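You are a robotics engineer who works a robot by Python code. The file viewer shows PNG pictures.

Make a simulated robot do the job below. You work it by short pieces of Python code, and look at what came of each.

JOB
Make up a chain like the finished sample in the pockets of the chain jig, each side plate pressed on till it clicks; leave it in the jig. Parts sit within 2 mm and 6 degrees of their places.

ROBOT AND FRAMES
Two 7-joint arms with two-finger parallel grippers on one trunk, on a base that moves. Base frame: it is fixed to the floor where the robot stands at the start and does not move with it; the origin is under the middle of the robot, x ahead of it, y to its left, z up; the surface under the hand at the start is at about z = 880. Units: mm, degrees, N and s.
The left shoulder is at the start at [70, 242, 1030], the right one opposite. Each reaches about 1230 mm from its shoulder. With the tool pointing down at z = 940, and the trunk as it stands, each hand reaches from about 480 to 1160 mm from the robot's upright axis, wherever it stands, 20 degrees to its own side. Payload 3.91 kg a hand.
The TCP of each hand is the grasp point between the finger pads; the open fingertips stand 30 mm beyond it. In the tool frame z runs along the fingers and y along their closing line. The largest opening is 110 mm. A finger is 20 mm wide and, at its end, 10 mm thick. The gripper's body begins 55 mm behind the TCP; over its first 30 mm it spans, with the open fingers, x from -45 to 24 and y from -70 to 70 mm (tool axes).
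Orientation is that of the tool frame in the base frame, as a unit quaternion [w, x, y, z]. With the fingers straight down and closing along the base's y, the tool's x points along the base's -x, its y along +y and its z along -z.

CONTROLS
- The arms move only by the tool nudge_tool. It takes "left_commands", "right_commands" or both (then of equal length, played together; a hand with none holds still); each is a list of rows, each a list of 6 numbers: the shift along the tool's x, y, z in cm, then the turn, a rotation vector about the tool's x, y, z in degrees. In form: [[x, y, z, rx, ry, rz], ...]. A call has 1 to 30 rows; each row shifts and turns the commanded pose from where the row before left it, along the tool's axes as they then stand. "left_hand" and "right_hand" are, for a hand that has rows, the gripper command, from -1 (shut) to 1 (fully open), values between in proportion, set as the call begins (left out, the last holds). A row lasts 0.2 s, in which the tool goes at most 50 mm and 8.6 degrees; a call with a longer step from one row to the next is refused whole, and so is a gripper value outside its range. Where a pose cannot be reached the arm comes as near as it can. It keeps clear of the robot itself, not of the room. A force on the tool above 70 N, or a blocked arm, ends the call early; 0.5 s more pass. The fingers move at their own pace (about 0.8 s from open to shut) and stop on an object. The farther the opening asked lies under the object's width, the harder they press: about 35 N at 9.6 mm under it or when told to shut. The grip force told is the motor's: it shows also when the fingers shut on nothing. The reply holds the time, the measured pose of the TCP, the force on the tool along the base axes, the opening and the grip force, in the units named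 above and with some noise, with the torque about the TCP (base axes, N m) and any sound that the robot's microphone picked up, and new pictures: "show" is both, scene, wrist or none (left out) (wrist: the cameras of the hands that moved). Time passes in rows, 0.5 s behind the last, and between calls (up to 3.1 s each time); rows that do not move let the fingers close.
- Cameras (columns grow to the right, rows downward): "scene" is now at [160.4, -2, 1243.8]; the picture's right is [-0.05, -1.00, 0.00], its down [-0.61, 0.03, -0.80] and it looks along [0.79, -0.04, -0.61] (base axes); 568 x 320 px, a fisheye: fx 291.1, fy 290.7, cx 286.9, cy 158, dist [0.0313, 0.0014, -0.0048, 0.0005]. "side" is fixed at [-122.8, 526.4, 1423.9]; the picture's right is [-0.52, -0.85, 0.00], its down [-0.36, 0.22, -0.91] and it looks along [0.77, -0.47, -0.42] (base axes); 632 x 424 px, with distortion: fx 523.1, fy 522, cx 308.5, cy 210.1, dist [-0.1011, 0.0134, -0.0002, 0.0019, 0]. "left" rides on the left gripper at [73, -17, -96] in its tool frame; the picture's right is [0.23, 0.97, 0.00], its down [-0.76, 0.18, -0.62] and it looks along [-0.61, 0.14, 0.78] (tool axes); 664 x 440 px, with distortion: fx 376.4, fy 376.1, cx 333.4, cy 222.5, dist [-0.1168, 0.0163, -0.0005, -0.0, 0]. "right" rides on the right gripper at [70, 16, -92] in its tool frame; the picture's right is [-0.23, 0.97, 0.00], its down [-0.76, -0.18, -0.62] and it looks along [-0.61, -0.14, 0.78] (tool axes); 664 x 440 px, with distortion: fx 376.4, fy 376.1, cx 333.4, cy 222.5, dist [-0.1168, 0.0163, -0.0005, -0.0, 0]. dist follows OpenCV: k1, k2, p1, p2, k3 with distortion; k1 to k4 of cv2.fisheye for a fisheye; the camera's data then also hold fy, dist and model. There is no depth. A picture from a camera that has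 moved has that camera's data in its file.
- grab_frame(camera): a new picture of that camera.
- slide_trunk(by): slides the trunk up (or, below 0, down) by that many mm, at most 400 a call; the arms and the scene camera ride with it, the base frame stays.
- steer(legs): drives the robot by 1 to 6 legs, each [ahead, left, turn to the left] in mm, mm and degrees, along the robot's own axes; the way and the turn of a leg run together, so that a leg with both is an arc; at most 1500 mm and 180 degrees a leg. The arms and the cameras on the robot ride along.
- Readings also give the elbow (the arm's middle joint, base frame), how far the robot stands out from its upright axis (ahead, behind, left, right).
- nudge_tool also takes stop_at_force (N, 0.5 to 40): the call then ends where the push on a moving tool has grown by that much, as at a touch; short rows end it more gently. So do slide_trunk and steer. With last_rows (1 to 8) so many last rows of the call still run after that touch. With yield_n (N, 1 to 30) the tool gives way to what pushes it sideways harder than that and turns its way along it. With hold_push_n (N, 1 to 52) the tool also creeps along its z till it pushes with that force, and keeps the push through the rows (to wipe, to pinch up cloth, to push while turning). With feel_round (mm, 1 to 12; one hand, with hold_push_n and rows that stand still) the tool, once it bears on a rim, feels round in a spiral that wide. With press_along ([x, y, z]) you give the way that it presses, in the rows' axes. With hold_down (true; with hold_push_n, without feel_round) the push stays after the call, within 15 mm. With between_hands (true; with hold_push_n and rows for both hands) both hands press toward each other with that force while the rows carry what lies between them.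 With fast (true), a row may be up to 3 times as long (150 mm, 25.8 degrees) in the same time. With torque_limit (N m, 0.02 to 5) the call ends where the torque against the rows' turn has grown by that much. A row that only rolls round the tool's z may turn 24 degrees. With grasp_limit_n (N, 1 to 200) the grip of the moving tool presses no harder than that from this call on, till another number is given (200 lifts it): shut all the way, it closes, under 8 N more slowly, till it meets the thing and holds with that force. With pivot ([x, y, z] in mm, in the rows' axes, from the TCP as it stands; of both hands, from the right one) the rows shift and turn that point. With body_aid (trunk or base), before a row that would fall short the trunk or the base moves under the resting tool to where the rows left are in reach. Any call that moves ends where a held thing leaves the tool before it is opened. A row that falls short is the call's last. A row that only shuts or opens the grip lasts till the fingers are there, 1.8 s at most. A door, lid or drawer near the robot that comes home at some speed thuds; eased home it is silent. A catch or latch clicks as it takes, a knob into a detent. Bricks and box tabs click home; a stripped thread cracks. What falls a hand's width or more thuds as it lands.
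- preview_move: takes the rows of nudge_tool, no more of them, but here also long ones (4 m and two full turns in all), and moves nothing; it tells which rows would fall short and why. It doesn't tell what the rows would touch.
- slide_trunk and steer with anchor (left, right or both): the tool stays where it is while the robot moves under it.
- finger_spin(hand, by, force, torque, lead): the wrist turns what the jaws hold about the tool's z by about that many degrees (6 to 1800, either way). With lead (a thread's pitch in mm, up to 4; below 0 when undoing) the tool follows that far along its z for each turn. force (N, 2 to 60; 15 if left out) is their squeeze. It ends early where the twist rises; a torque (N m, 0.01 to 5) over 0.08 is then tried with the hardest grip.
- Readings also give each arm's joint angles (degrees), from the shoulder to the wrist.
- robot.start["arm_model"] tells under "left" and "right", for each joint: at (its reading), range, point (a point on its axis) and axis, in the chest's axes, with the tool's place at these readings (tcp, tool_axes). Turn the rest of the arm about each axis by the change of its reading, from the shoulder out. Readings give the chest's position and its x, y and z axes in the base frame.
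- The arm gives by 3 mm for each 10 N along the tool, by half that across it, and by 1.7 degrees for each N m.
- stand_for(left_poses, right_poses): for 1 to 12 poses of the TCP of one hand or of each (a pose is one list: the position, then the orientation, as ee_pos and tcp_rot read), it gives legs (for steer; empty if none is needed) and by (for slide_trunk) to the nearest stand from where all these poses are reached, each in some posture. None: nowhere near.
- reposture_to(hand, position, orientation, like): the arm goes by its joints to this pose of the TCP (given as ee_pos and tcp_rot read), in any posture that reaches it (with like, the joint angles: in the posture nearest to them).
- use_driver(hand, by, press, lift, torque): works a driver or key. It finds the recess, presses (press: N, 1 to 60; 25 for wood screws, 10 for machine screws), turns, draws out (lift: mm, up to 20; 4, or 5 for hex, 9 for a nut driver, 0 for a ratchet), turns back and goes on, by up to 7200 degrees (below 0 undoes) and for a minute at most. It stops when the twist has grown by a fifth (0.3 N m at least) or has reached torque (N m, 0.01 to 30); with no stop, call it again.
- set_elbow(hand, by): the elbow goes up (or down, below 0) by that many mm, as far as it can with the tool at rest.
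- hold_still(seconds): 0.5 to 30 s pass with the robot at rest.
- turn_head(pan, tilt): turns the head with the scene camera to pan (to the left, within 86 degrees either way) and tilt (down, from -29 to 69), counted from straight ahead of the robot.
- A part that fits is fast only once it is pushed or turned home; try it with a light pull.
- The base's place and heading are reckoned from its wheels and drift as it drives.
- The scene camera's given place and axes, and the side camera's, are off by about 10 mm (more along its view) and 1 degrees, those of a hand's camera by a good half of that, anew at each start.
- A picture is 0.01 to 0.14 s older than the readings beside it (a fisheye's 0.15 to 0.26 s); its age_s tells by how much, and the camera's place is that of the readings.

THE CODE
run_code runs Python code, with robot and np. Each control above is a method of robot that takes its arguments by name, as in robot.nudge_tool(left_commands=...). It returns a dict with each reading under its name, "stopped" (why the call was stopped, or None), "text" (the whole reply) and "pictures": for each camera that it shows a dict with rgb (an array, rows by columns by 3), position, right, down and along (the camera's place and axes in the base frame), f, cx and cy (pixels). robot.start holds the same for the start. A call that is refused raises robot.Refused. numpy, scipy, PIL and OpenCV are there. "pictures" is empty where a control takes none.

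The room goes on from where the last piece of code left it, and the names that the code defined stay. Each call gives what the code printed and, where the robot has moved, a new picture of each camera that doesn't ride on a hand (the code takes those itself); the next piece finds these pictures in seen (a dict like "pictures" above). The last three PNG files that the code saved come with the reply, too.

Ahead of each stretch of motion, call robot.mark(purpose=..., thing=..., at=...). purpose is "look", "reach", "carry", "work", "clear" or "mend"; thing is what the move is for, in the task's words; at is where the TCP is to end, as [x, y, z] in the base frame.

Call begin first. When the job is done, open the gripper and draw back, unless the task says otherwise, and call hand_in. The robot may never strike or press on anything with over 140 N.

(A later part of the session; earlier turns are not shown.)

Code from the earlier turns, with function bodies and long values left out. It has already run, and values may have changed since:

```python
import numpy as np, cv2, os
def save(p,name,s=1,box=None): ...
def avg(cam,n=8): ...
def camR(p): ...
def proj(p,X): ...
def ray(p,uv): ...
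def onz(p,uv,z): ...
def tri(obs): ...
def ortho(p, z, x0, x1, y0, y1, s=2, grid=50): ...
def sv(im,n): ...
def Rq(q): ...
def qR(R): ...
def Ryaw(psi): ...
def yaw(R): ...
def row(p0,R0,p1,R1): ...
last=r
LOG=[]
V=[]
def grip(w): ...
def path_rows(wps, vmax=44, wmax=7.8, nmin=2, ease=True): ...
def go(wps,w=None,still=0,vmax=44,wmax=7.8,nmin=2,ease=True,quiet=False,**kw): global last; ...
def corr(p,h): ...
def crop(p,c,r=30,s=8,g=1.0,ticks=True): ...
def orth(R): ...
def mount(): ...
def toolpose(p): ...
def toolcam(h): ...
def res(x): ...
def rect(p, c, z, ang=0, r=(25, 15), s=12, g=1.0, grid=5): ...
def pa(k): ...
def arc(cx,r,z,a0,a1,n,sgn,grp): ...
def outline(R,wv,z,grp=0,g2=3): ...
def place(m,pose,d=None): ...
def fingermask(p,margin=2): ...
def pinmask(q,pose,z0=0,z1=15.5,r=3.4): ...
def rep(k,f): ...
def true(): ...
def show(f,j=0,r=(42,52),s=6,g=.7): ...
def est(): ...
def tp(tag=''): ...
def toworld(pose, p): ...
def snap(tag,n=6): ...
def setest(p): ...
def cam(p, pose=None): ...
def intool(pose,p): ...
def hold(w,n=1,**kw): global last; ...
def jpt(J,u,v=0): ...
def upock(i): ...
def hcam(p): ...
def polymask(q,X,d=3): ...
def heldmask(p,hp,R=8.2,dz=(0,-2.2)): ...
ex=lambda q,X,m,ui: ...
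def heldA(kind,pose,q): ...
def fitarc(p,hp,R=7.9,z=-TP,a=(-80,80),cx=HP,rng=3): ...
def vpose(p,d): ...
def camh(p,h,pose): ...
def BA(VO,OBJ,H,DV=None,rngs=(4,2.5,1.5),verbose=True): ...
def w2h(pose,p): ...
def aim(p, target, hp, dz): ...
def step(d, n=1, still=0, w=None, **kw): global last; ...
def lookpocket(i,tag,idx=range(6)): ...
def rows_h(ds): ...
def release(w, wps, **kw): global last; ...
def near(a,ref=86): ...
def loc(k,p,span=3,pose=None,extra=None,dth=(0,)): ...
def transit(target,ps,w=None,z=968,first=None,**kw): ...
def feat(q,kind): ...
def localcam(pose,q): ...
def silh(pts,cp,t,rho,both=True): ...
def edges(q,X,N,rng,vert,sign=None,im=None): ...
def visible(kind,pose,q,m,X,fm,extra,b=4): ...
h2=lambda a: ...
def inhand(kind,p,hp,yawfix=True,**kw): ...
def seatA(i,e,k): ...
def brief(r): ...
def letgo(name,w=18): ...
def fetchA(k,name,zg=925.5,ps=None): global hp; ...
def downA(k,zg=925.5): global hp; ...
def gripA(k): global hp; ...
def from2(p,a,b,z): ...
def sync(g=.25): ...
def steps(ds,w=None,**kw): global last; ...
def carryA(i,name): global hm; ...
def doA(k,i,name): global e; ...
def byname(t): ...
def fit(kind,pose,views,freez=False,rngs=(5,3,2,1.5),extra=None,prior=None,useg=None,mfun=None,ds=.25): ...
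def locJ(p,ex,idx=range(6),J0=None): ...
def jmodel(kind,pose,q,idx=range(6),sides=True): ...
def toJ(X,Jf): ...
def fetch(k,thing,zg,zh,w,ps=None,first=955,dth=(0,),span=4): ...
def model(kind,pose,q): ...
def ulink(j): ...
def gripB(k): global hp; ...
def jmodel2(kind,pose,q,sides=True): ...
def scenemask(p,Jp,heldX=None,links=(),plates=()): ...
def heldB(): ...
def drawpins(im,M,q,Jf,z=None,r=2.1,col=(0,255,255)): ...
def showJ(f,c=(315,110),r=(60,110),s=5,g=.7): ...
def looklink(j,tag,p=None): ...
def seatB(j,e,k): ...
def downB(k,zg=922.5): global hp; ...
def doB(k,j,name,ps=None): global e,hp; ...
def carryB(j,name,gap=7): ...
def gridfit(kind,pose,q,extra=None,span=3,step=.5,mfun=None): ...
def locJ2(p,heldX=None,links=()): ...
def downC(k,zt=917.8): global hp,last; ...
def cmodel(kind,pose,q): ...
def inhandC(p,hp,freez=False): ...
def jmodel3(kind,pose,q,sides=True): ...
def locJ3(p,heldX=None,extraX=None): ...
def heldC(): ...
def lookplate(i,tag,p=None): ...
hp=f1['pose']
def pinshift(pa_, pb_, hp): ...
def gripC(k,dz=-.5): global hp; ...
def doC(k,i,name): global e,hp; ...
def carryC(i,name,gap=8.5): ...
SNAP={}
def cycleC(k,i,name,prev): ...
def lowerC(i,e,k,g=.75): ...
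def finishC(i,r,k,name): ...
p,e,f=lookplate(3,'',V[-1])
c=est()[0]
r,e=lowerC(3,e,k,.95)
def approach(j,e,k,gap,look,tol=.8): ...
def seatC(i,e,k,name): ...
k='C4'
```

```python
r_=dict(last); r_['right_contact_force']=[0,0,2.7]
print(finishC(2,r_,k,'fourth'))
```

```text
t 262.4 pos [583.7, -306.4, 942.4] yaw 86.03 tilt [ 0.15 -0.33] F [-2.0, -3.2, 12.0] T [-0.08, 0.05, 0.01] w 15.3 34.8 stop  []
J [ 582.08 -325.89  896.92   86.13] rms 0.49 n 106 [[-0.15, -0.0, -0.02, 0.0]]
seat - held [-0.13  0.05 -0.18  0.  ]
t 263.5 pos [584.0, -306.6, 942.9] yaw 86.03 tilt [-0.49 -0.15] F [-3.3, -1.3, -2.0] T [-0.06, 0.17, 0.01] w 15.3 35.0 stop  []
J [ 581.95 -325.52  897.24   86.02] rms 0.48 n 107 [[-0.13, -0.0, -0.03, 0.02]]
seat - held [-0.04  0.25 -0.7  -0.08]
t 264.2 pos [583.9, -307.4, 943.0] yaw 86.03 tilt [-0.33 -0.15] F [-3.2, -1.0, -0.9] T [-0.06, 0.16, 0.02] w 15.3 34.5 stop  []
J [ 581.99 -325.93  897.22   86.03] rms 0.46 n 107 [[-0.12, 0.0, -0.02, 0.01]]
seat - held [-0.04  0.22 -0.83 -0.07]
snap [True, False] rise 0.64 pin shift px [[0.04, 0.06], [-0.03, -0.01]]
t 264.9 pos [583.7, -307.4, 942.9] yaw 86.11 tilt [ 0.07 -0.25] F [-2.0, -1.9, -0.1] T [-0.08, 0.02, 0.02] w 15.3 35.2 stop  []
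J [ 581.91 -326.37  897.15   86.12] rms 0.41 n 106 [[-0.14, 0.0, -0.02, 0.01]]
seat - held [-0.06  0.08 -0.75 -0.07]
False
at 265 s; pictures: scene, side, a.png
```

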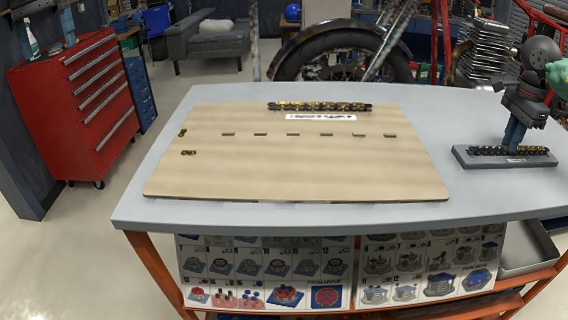

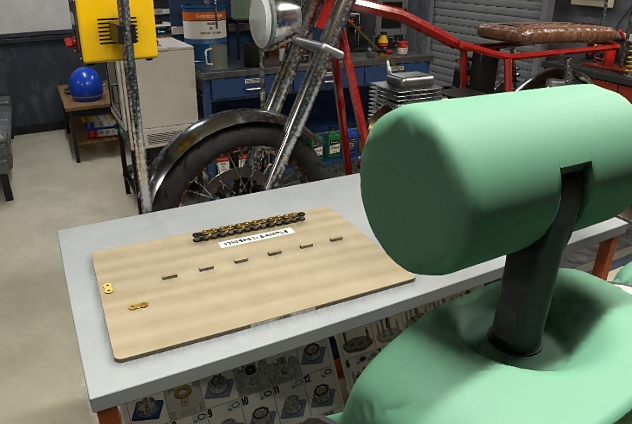

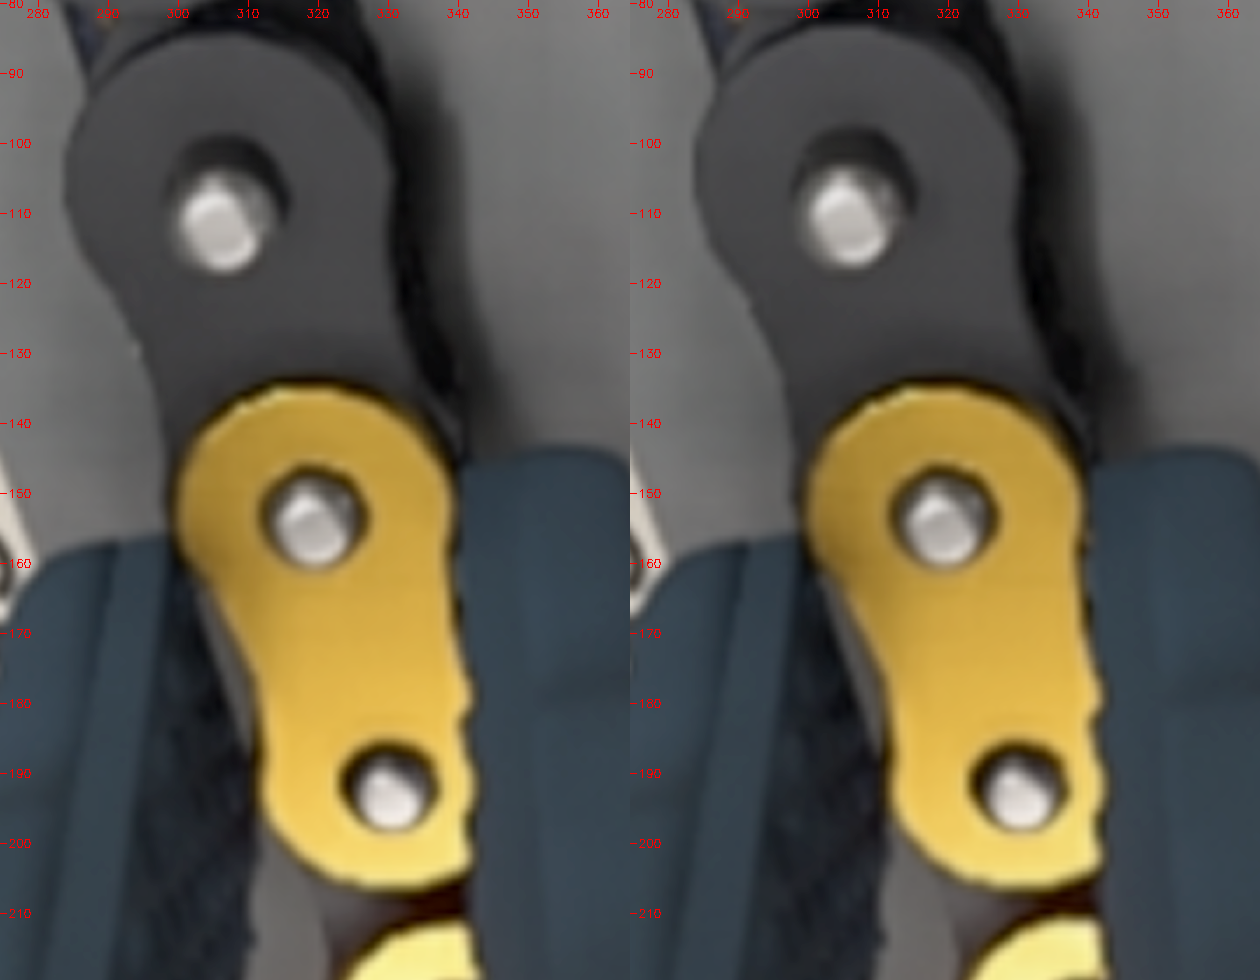

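```python
steps([(-.25,.3,-.8),(0,0,-.6),(0,0,0)])
p,e,f=lookplate(2,k+'back2')
def seatC(i,e,k,name):
    p,e,f=approach(i,e,k,6.3,lookplate)
    r,e=lowerC(i,e,k,.8)
    if e[2]<-1.6: return 'not down'
    r=dict(r); r['right_contact_force']=[0,0,min(3,r['right_contact_force'][2])]
    return finishC(i,r,k,name)
if e[2]>-.5:
    k='C5'; print(cycleC(k,1,'fifth','fourth'))
```

```text
t 265.6 pos [583.6, -307.4, 942.6] yaw 86.11 tilt [ 0.07 -0.25] F [-1.2, -1.1, 0.9] T [-0.04, 0.03, 0.03] w 15.3 34.9 stop  []
J [ 581.9  -326.35  897.11   86.13] rms 0.42 n 105 [[-0.14, -0.0, -0.03, 0.01]]
seat - held [-0.06  0.04 -0.46 -0.06]
t 266.2 pos [584.1, -305.4, 941.9] yaw 86.11 tilt [ 0.07 -0.25] F [0.0, 0.3, 0.4] T [-0.03, -0.04, 0.01] w 25.3 0.1 stop  []
t 271.1 pos [648.9, 395.6, 939.6] yaw 83.03 tilt [0.25 0.07] F [-0.2, 0.0, 0.1] T [-0.02, 0.03, -0.01] w 25.3 0.0 stop  []
 est [649.54 395.72 939.67] yaw 83.00 tilt [0.23 0.08] err [-0.06 -0.83  3.67] -0.13
C5 [649.52 395.96 890.6   81.08] rms 0.42 n 108 [[0.09, 0.1, -0.57, 0.02]]
[  0.14   0.23 -49.07  -1.92]
t 273.3 pos [649.3, 396.0, 919.4] yaw 80.92 tilt [ 0.16 -0.01] F [-0.4, 0.0, 2.0] T [0.01, 0.04, 0.03] w 25.3 0.0 stop stopped in row 8 (right hand): the force on the tool changed by as much as  []
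est z 918.74
C5 [649.63 395.99 890.6   82.35] rms 0.42 n 108 [[0.16, 0.46, 0.24, 0.38]]
[  0.79   0.19 -28.14   1.38]
t 274.5 pos [649.4, 395.9, 919.4] yaw 80.92 tilt [-0.01 -0.16] F [-0.3, 0.0, 1.5] T [0.0, -0.01, -0.01] w 15.5 35.1 stop  []
est z 918.72
held [ -0.26   0.4  -28.85  -0.  ] rms 0.55 n 70 [[0.44, 0.43, 0.58, 0.0]]
t 279.2 pos [586.4, -267.6, 952.0] yaw 86.19 tilt [-0.08 -0.08] F [-0.1, 0.4, -0.3] T [0.01, -0.01, 0.0] w 15.5 35.1 stop  []
 est [ 586.14 -267.83  952.24] yaw 86.23 tilt [-0.06 -0.01] err [ 0.37  0.98 -2.81] -0.01
held [  0.06   0.21 -28.85  -0.68] rms 0.36 n 87 [[0.21, 0.12, 0.0, 0.12]]
J [ 582.13 -325.73  896.34   86.22] rms 0.36 n 97 [[-0.13, 0.0, -0.01, 0.01]]
seat - held [ -0.94  -0.07 -11.15   0.67]
t 279.9 pos [585.5, -269.2, 947.4] yaw 86.76 tilt [-0.24  0.09] F [0.0, -0.3, -0.6] T [-0.02, -0.01, -0.01] w 15.5 35.1 stop  []
J [ 582.2  -326.45  897.23   86.19] rms 0.42 n 98 [[-0.17, -0.0, -0.01, 0.02]]
seat - held [-0.28  0.08 -5.45  0.15]
t 281.8 pos [585.9, -269.6, 942.8] yaw 86.76 tilt [-0.16  0.  ] F [-0.4, 0.9, 4.2] T [0.02, -0.01, 0.01] w 15.5 35.5 stop  ['heard: snap']
J [ 582.48 -326.69  896.4    86.28] rms 0.39 n 97 [[-0.12, 0.0, -0.01, 0.03]]
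seat - held [ 0.02  0.07 -1.02  0.17]
t 282.7 pos [587.6, -268.4, 942.2] yaw 86.68 tilt [ 0.08 -0.08] F [-0.4, -2.3, 11.6] T [-0.09, -0.03, -0.01] w 15.5 35.0 stop  ['heard: pop']
J [ 583.74 -325.57  897.12   86.29] rms 0.39 n 97 [[-0.13, -0.0, -0.01, 0.01]]
seat - held [ 0.04  0.13 -0.23  0.23]
t 283.8 pos [584.6, -269.2, 944.5] yaw 86.76 tilt [-0.16  0.  ] F [-0.8, -0.1, 0.3] T [-0.02, 0.0, 0.04] w 15.5 35.0 stop  []
J [ 581.51 -326.11  897.45   86.24] rms 0.40 n 98 [[-0.14, -0.0, -0.01, 0.01]]
seat - held [-0.21  0.32 -1.95  0.17]
snap [True, False] rise 1.72 pin shift px [[0.12, -1.57], [0.05, -1.73]]
t 284.6 pos [585.8, -270.0, 942.4] yaw 86.76 tilt [-0.09 -0.24] F [-1.4, -2.1, 2.0] T [-0.08, 0.01, -0.01] w 15.5 34.9 stop  []
J [ 582.25 -326.5   896.75   86.27] rms 0.38 n 97 [[-0.12, -0.0, -0.01, 0.01]]
seat - held [ 0.21  0.23 -0.49  0.22]
False
at 285 s; pictures: scene, side, c.png, b.png, a.png
```

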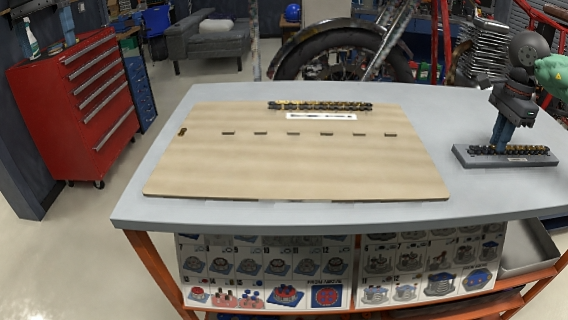

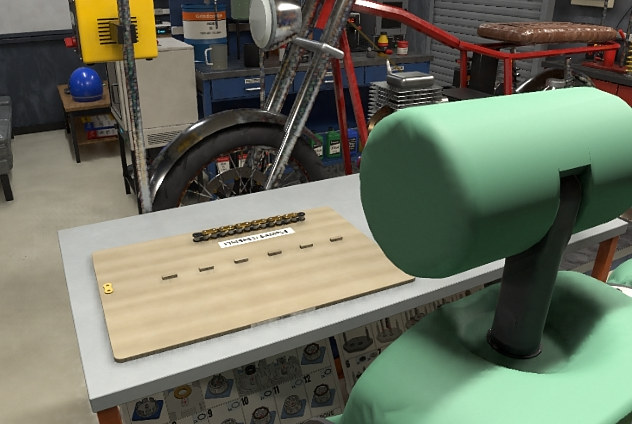

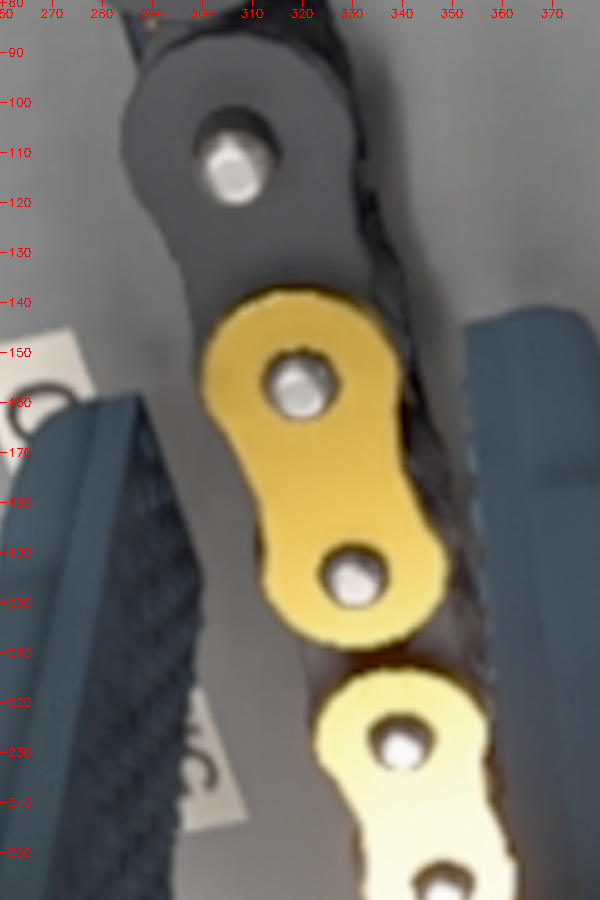

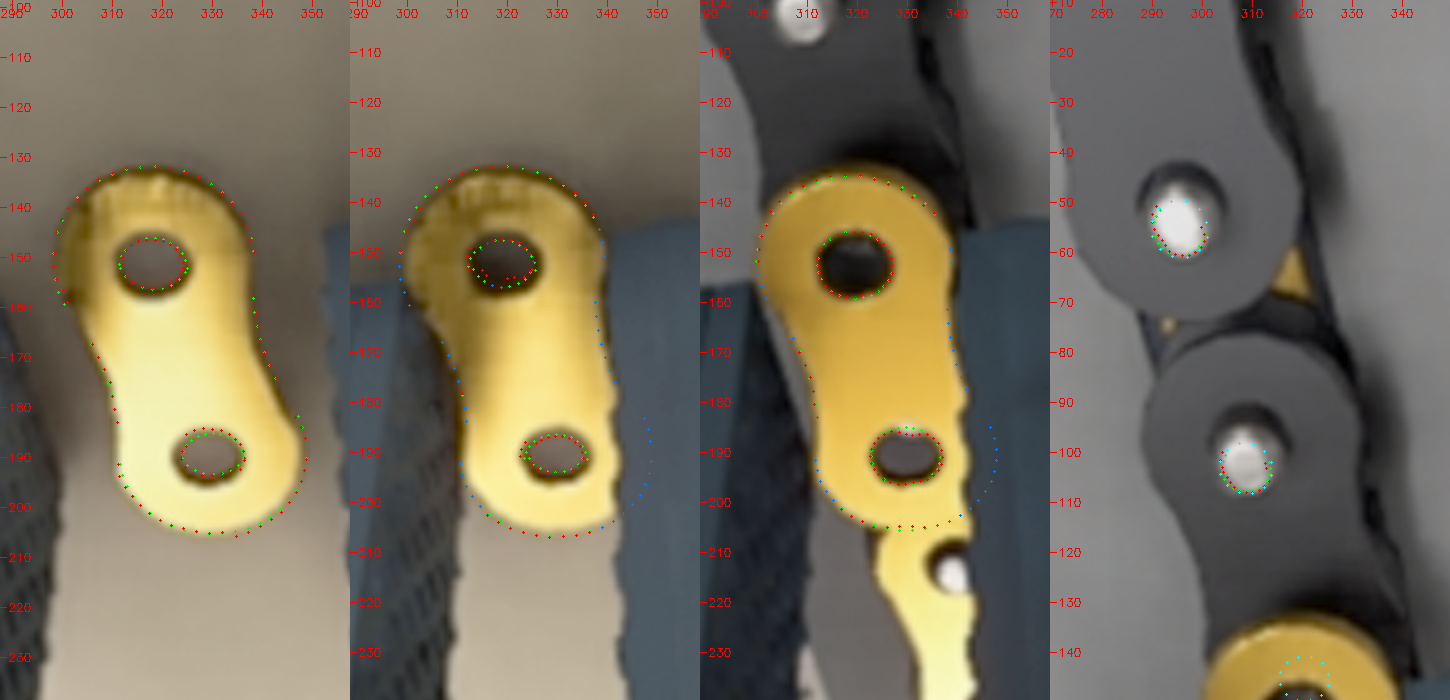

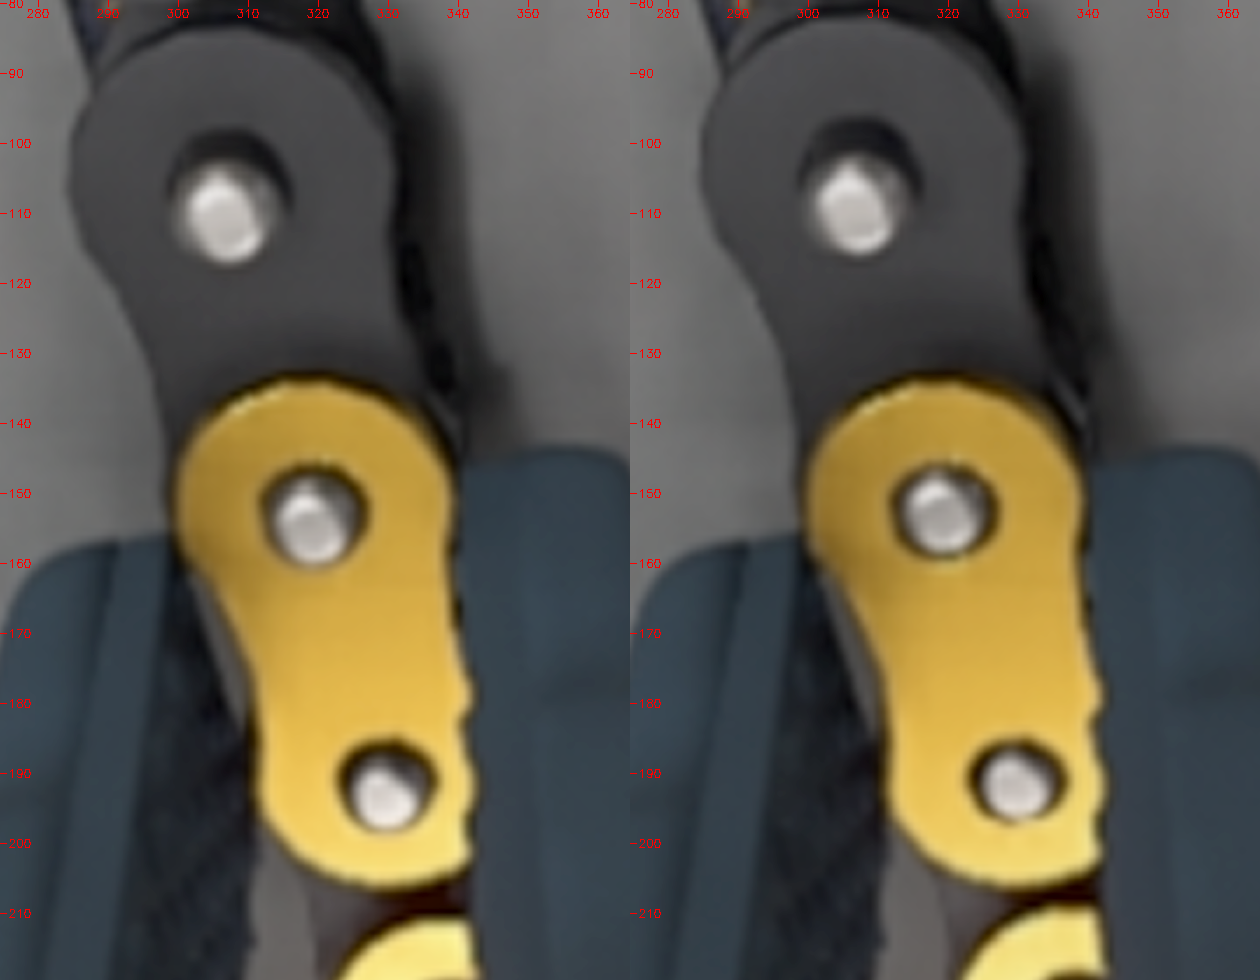

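```python
print([ [l for l in r['text'].split('\n') if 'heard' in l] for r in LOG if 'heard' in r['text']])
c=est()[0]; robot.mark(purpose="mend",thing="lift the loose fifth side plate clear and press it on again",at=[float(c[0]),float(c[1]),float(c[2])])
steps([(0,0,1.5),(0,0,2.5),(0,0,2.5),(0,0,.7),(0,0,0),(0,0,0)])
p=snap(k+'clear'); fh=inhandC(p,hp); print(fh['pose']-hp); hp=fh['pose']
p,e,f=lookplate(1,'',p); sv(showJ(f,(320,150),(50,100),6),'a.png')
```

```text
[['heard: snap'], ['heard: snap'], ['heard: snap'], ['heard: snap'], ['heard: snap'], ['heard: pop']]
t 285.9 pos [586.5, -270.9, 948.9] yaw 86.84 tilt [-0.16  0.  ] F [-0.7, -0.1, -0.2] T [0.0, 0.02, 0.02] w 15.5 35.5 stop  []
held [  0.13   0.24 -28.85  -0.53] rms 0.35 n 86 [[0.26, 0.12, 0.0, 0.16]]
[0.07127391 0.02590548 0.00008114 0.14244517]
J [ 582.2  -326.8   896.98   86.28] rms 0.39 n 99 [[-0.13, 0.0, -0.0, 0.02]]
seat - held [ 0.09  0.41 -6.24  0.03]
at 286 s; pictures: scene, side, a.png
```

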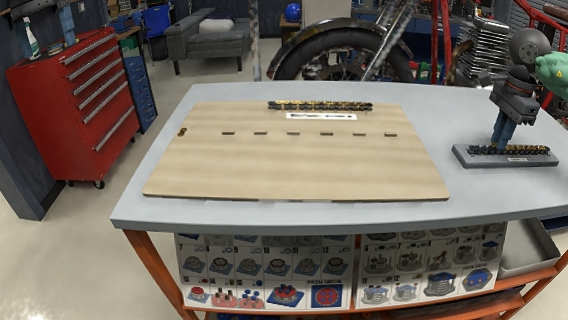

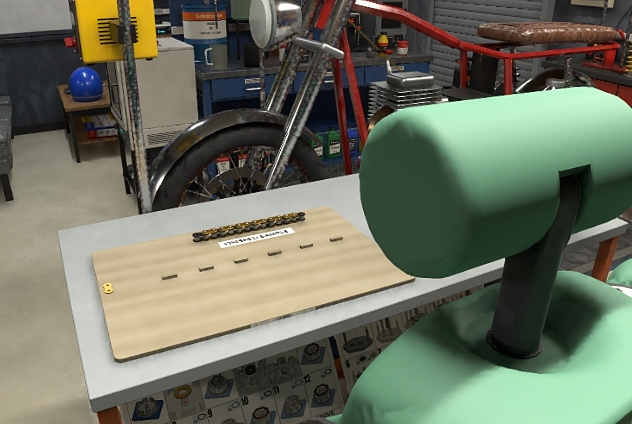

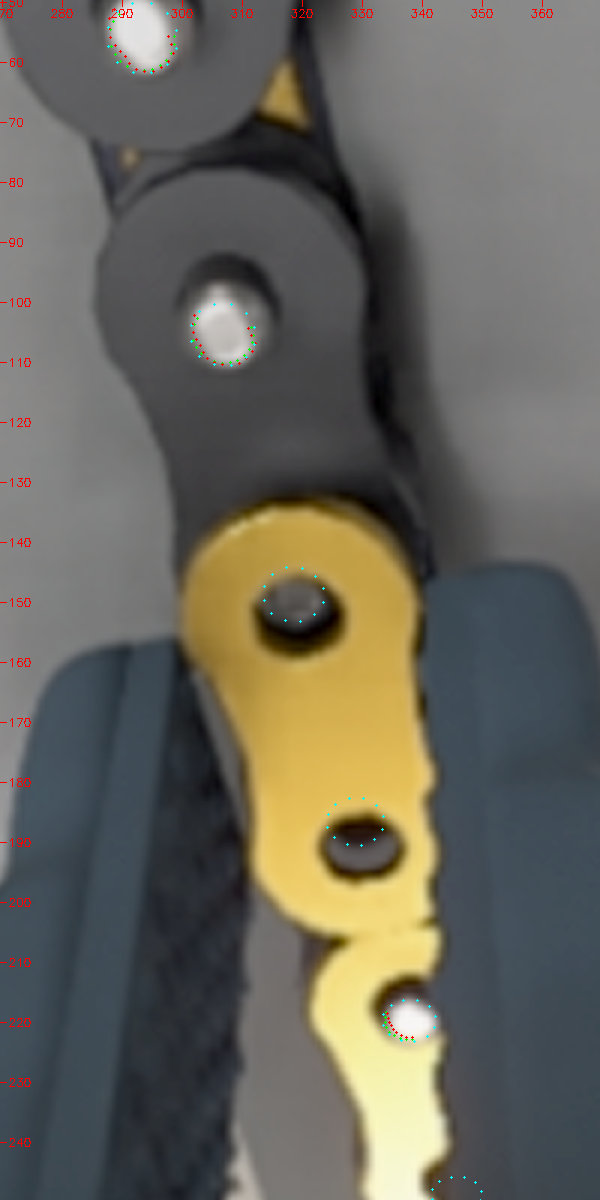

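```python
def lowerC(i,e,k,g=.75,beyond=1.2):
    rest=e[2]-beyond+.2
    r=steps([(e[0]*g,e[1]*g,0),(0,0,-.2)]+[(0,0,rest/7)]*7+[(0,0,0)]*2,stop_at_force=9)
    SNAP[i]=['snap' in r['text']]
    p_on,e,f=lookplate(i,k+'on'); sv(showJ(f,(320,150),(45,70),7),'a.png'); return r,e
r,e=lowerC(1,e,k,.8)
```

```text
t 288.3 pos [585.3, -270.0, 942.0] yaw 86.84 tilt [-0.08 -0.08] F [1.1, -1.4, 3.1] T [0.01, -0.02, -0.04] w 15.5 34.9 stop  []
J [ 582.46 -326.33  896.76   86.3 ] rms 0.40 n 96 [[-0.1, -0.0, -0.02, 0.02]]
seat - held [ 0.18 -0.35 -0.38  0.05]
at 288 s; pictures: scene, side, a.png
```

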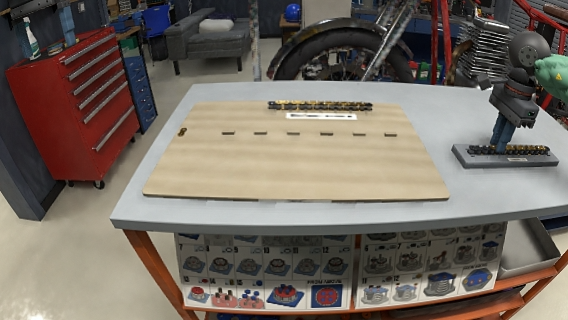

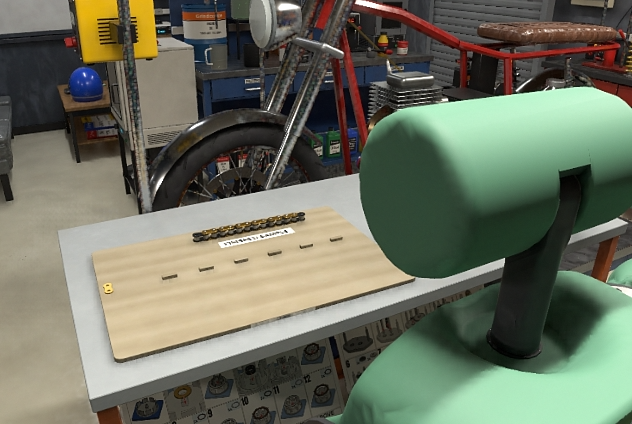

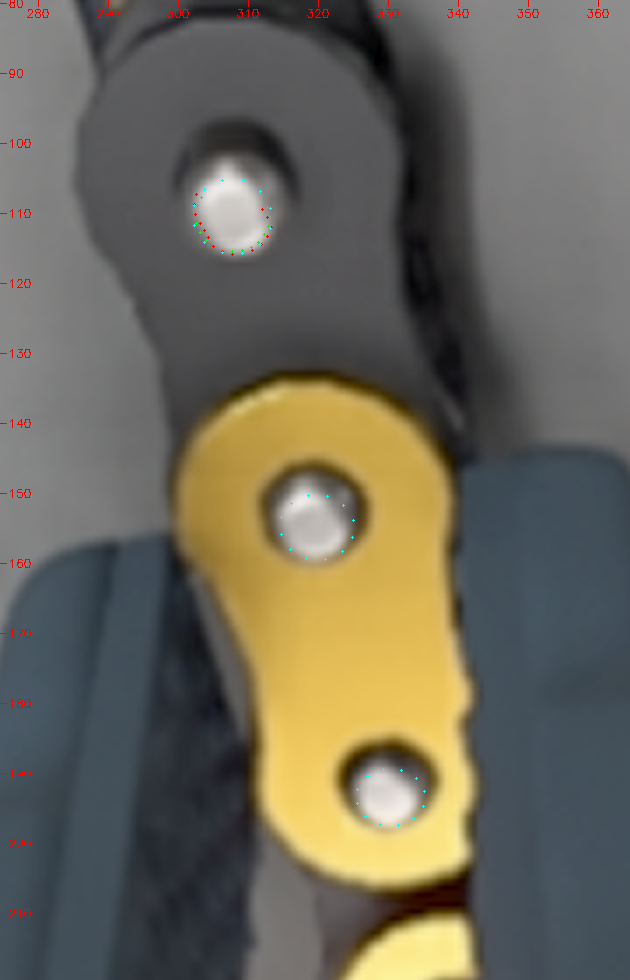

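```python
r=steps([(0,.15,-1),(0,0,-1),(0,0,-1),(0,0,0),(0,0,0)])
p,e,f=lookplate(1,k+'press'); sv(showJ(f,(320,150),(45,70),7),'a.png')
```

```text
t 289.4 pos [585.2, -269.7, 941.9] yaw 86.76 tilt [-0.08 -0.08] F [-0.4, 0.6, 9.6] T [-0.01, 0.0, 0.0] w 15.5 34.9 stop  []
J [ 582.37 -326.38  896.73   86.26] rms 0.39 n 96 [[-0.17, -0.0, -0.01, 0.01]]
seat - held [-0.16 -0.36 -0.31  0.06]
at 289 s; pictures: scene, side, a.png
```

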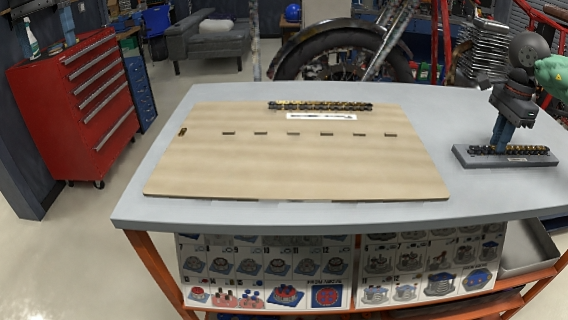

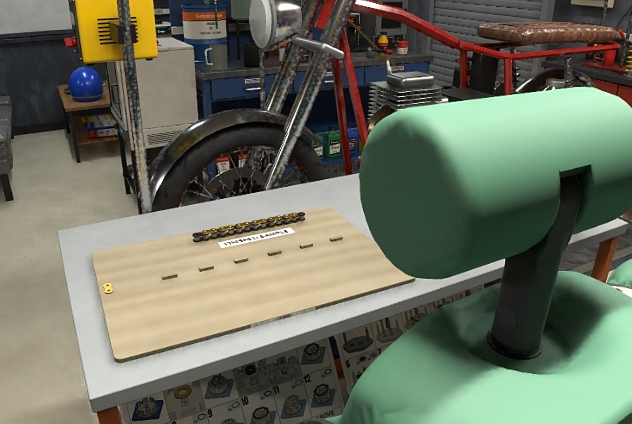

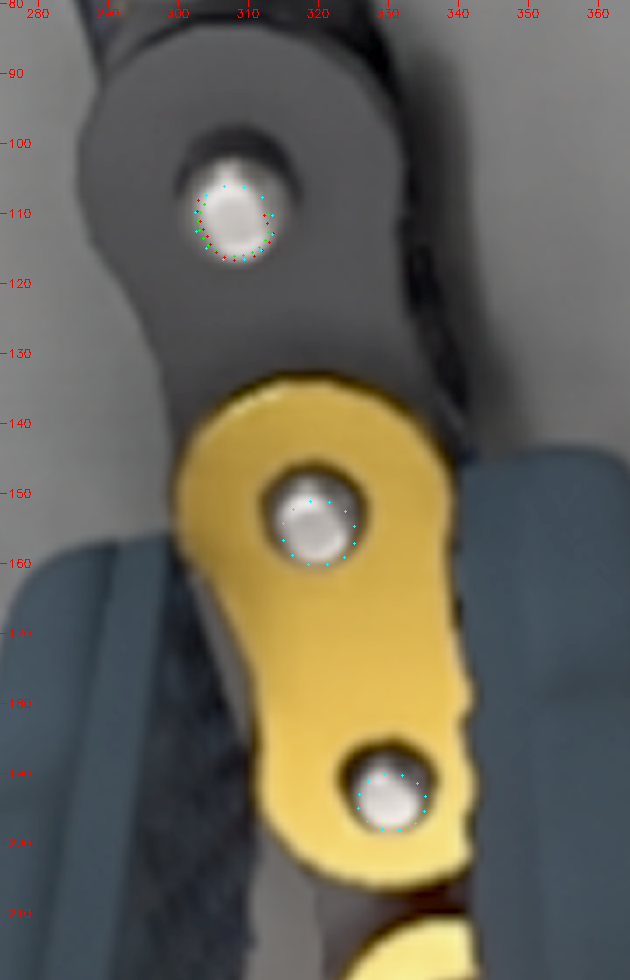

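```python
p_pr=V[-1]; e0=e.copy()
steps([(0,0,2.5),(0,0,2),(0,0,1.1),(0,0,0),(0,0,0)])
p,e,f=lookplate(1,k+'pull'); print('rise',e0[2]-e[2],pinshift(p_pr,p,hp).tolist())
sv(np.hstack([crop(p_pr,(320,150),(45,70),7,.8)[0],crop(p,(320,150),(45,70),7,.8)[0]]),'a.png')
```

```text
t 290.5 pos [585.3, -270.6, 944.2] yaw 86.76 tilt [-0.16  0.  ] F [-0.6, 0.1, -0.1] T [-0.02, -0.01, -0.01] w 15.5 34.8 stop  []
J [ 581.92 -327.7   897.15   86.24] rms 0.37 n 97 [[-0.15, -0.0, -0.02, 0.02]]
seat - held [-0.25 -0.19 -2.02  0.03]
rise 1.7059484171869421 [[-0.17, -1.39], [-0.33, -2.14]]
at 291 s; pictures: scene, side, a.png
```

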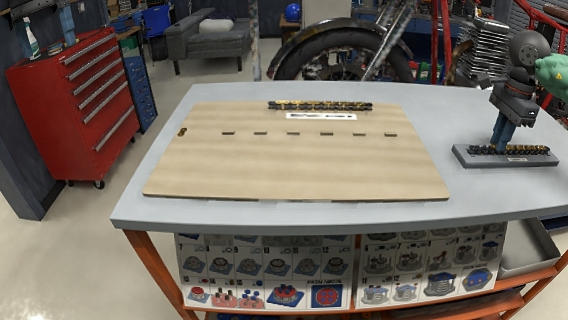

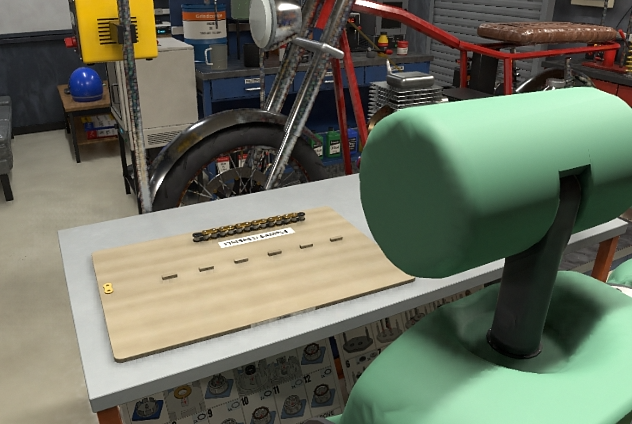

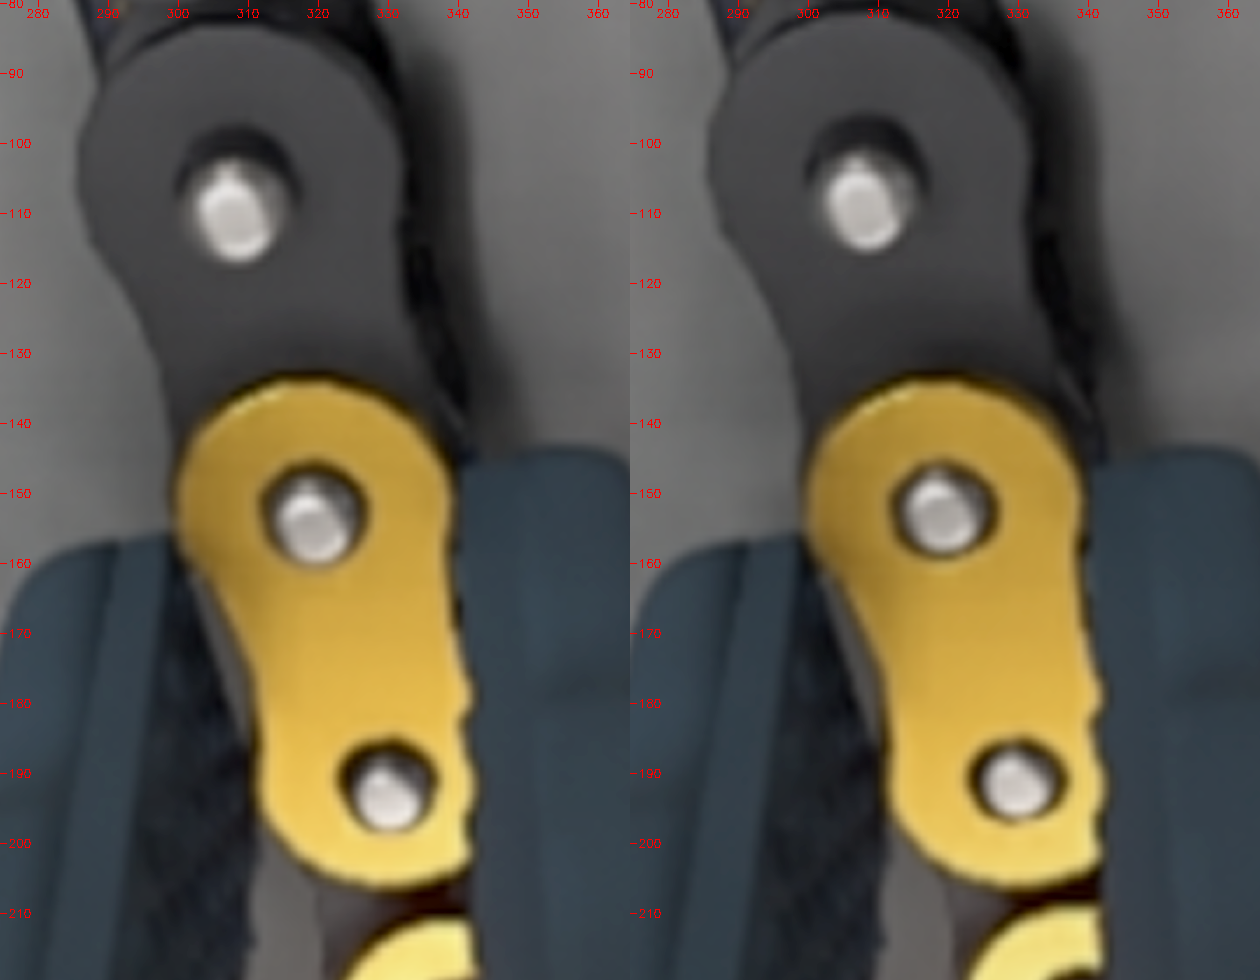

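```python
steps([(0,0,2),(0,0,6),(0,0,12),(0,0,8),(0,0,0),(0,0,0),(0,0,-7),(0,0,-9),(0,0,-4),(0,0,-2),(0,0,0)])
p=snap(k+'clear2'); fh=inhandC(p,hp); print(fh['pose']-hp); hp=fh['pose']
p,e,f=lookplate(1,'',p); sv(showJ(f,(320,150),(50,100),6),'b.png')
if np.hypot(*e[:2])>.7: p,e,f=approach(1,e,k,6.3,lookplate)
r,e=lowerC(1,e,k,.8,beyond=.8)
```

```text
t 292.8 pos [584.7, -267.8, 950.2] yaw 86.84 tilt [-0.16  0.  ] F [-0.6, 0.7, -0.8] T [-0.02, -0.03, 0.0] w 15.5 35.0 stop  []
held [  0.14   0.22 -28.85  -0.59] rms 0.36 n 88 [[0.25, 0.12, 0.0, 0.13]]
[ 0.01071808 -0.01546318  0.0000744  -0.05797804]
J [ 581.67 -326.31  896.92   86.35] rms 0.39 n 98 [[-0.12, 0.0, -0.01, 0.01]]
seat - held [-0.45 -0.34 -8.21  0.08]
t 295.2 pos [585.1, -270.6, 942.0] yaw 86.84 tilt [-0.08  0.08] F [0.6, 0.5, 4.6] T [-0.01, -0.04, 0.03] w 15.5 34.8 stop  []
J [ 581.66 -326.7   896.84   86.31] rms 0.42 n 97 [[-0.13, -0.0, -0.01, 0.01]]
seat - held [ 0.28 -0.26 -0.35  0.1 ]
at 295 s; pictures: scene, side, b.png, a.png
```

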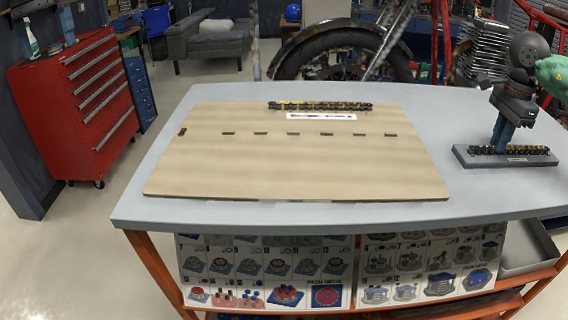

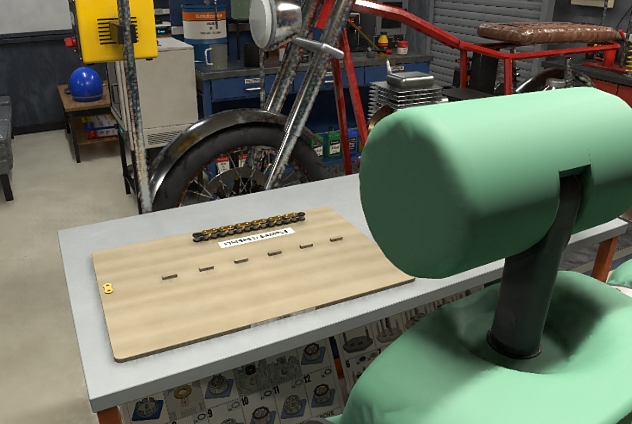

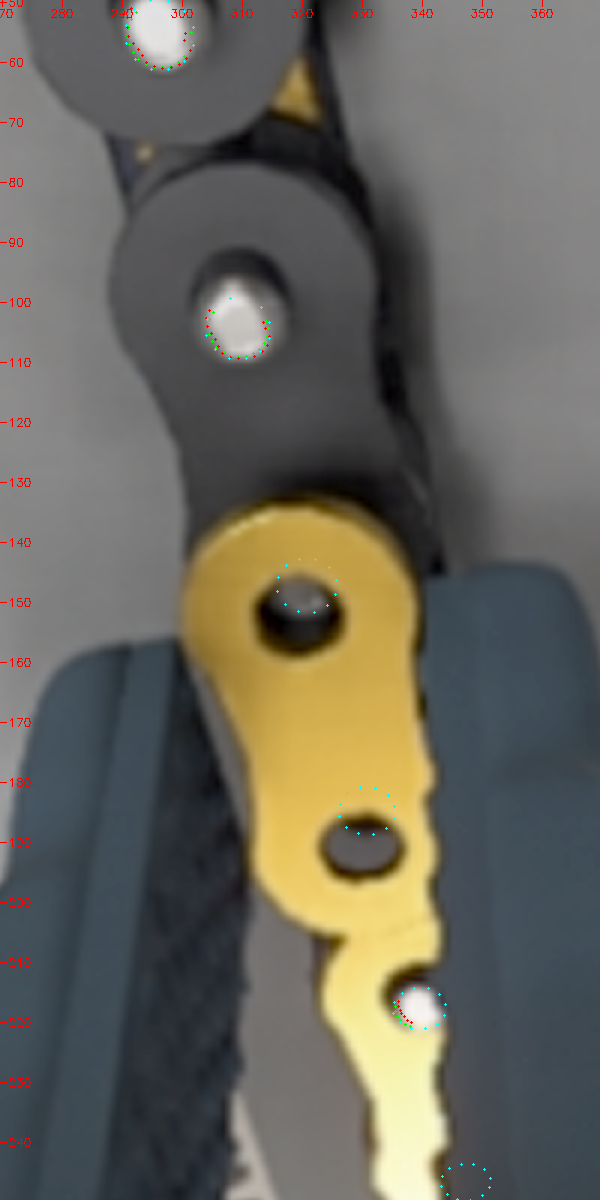

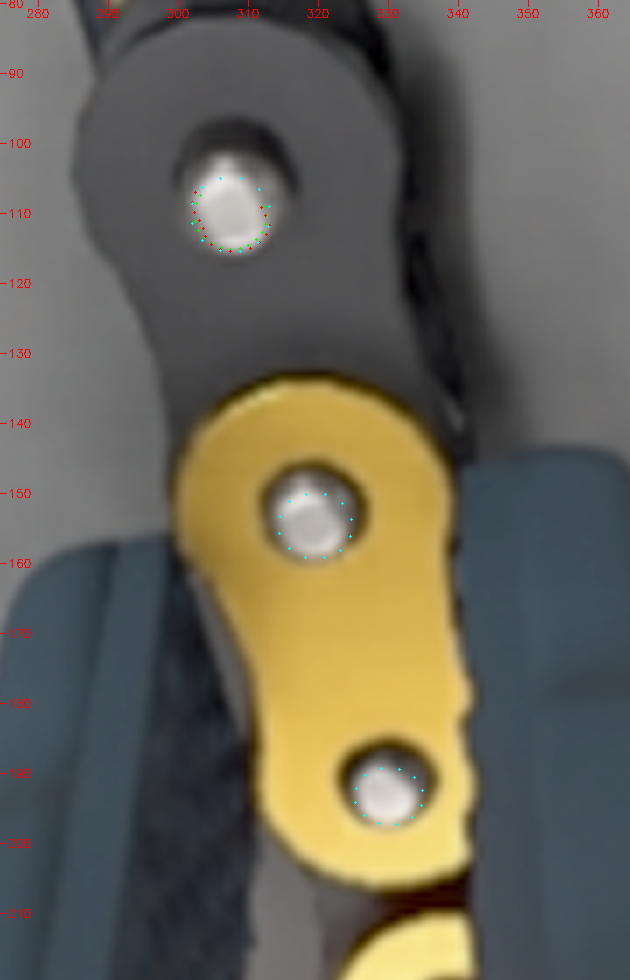

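```python
c=est()[0]; robot.mark(purpose="work",thing="press the fifth side plate home with the fingertips",at=[float(c[0]),float(c[1]),float(c[2]+2)])
hold(20); p_rel=snap(k+'rel')
steps([(0,0,3),(0,0,2.2),(0,0,0)]); 
p,e,f=lookplate(1,k+'above')
sv(np.hstack([crop(p_rel,(320,170),(45,70),7,.8)[0],crop(p,(320,170),(45,70),7,.8)[0]]),'a.png')
```

```text
t 296.5 pos [585.3, -270.7, 941.7] yaw 86.84 tilt [-0.16  0.  ] F [0.9, -0.3, 0.1] T [0.01, -0.03, -0.01] w 20.6 0.2 stop  []
t 297.5 pos [586.3, -269.9, 946.0] yaw 86.84 tilt [-0.16  0.  ] F [0.0, -0.1, -0.3] T [-0.01, 0.0, -0.02] w 20.6 0.1 stop  []
J [ 582.97 -326.28  896.81   86.32] rms 0.41 n 97 [[-0.14, -0.0, 0.0, 0.02]]
seat - held [ 0.46 -0.04 -4.06  0.15]
at 298 s; pictures: scene, side, a.png
```

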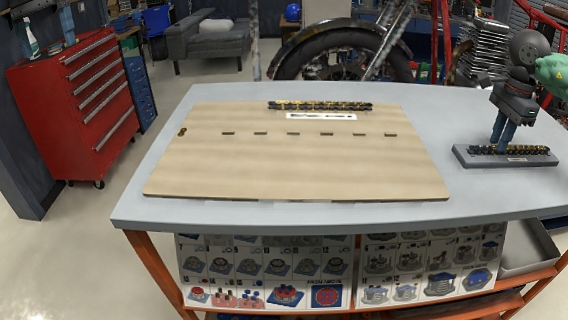

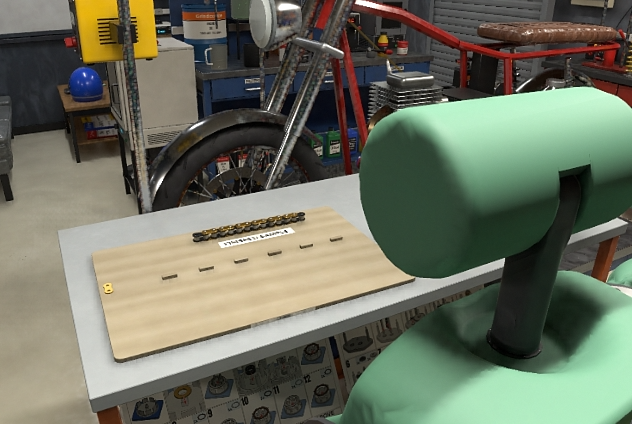

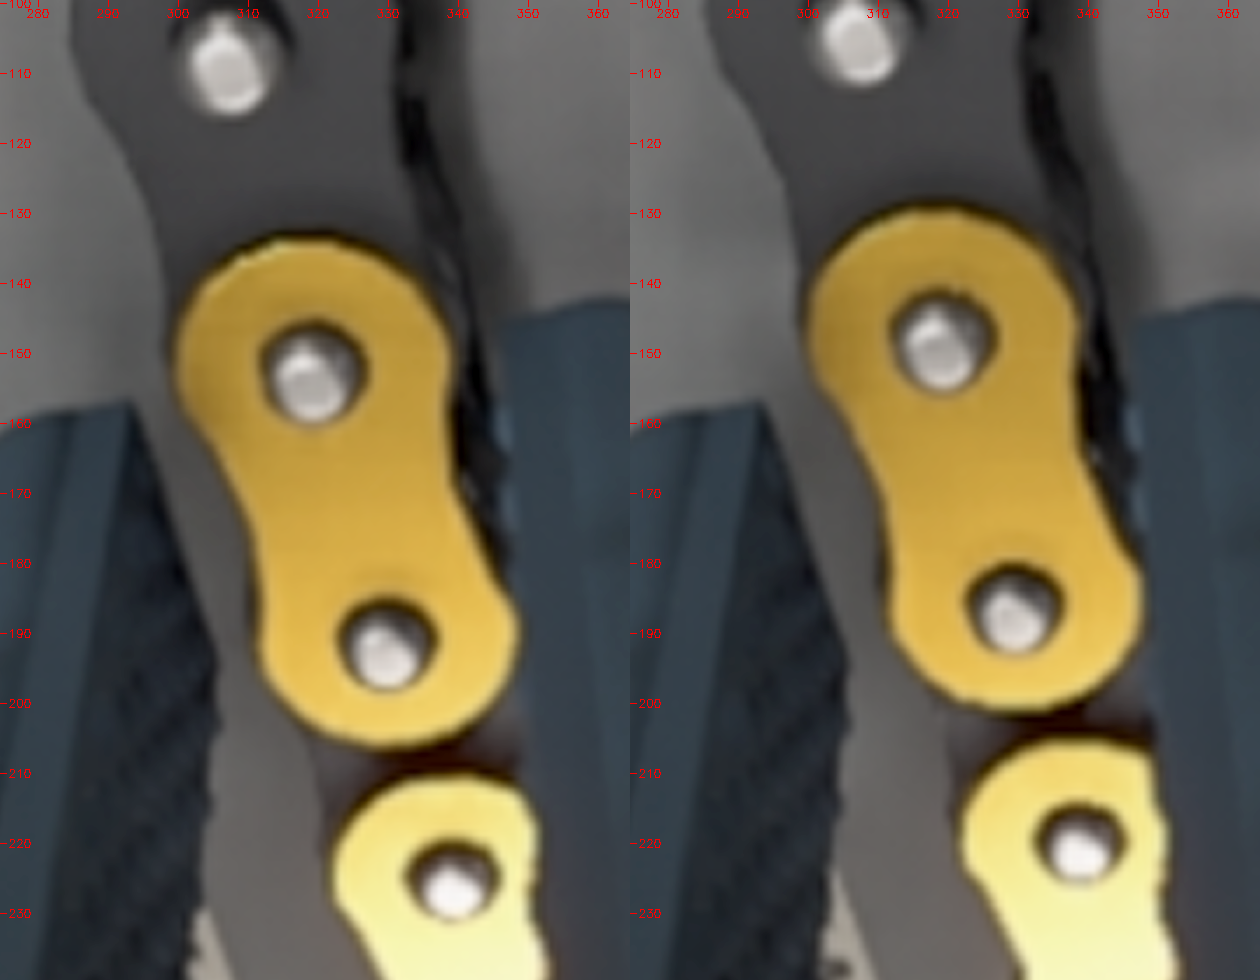

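```python
hold(8)
r=steps([(.3,0,-1)]+[(0,0,-1)]*5,stop_at_force=8)
p,e,f=lookplate(1,k+'tip'); sv(crop(p,(320,170),(45,70),7,.8)[0],'a.png')
```

```text
t 298.2 pos [586.4, -269.8, 945.9] yaw 86.84 tilt [-0.24  0.09] F [-0.1, 0.0, 0.7] T [-0.01, -0.01, 0.01] w 9.0 0.0 stop  []
t 299.9 pos [586.0, -269.8, 944.6] yaw 86.84 tilt [-0.16  0.  ] F [0.5, -0.1, 2.0] T [0.0, 0.0, 0.0] w 9.0 0.4 stop stopped in row 6 (right hand): the force on the tool changed by as much as  ['heard: snap']
J [ 582.3  -326.22  896.23   86.2 ] rms 0.36 n 90 [[-0.08, -0.0, -0.01, 0.01]]
seat - held [ 0.01  0.13 -2.95  0.01]
at 300 s; pictures: scene, side, a.png
```

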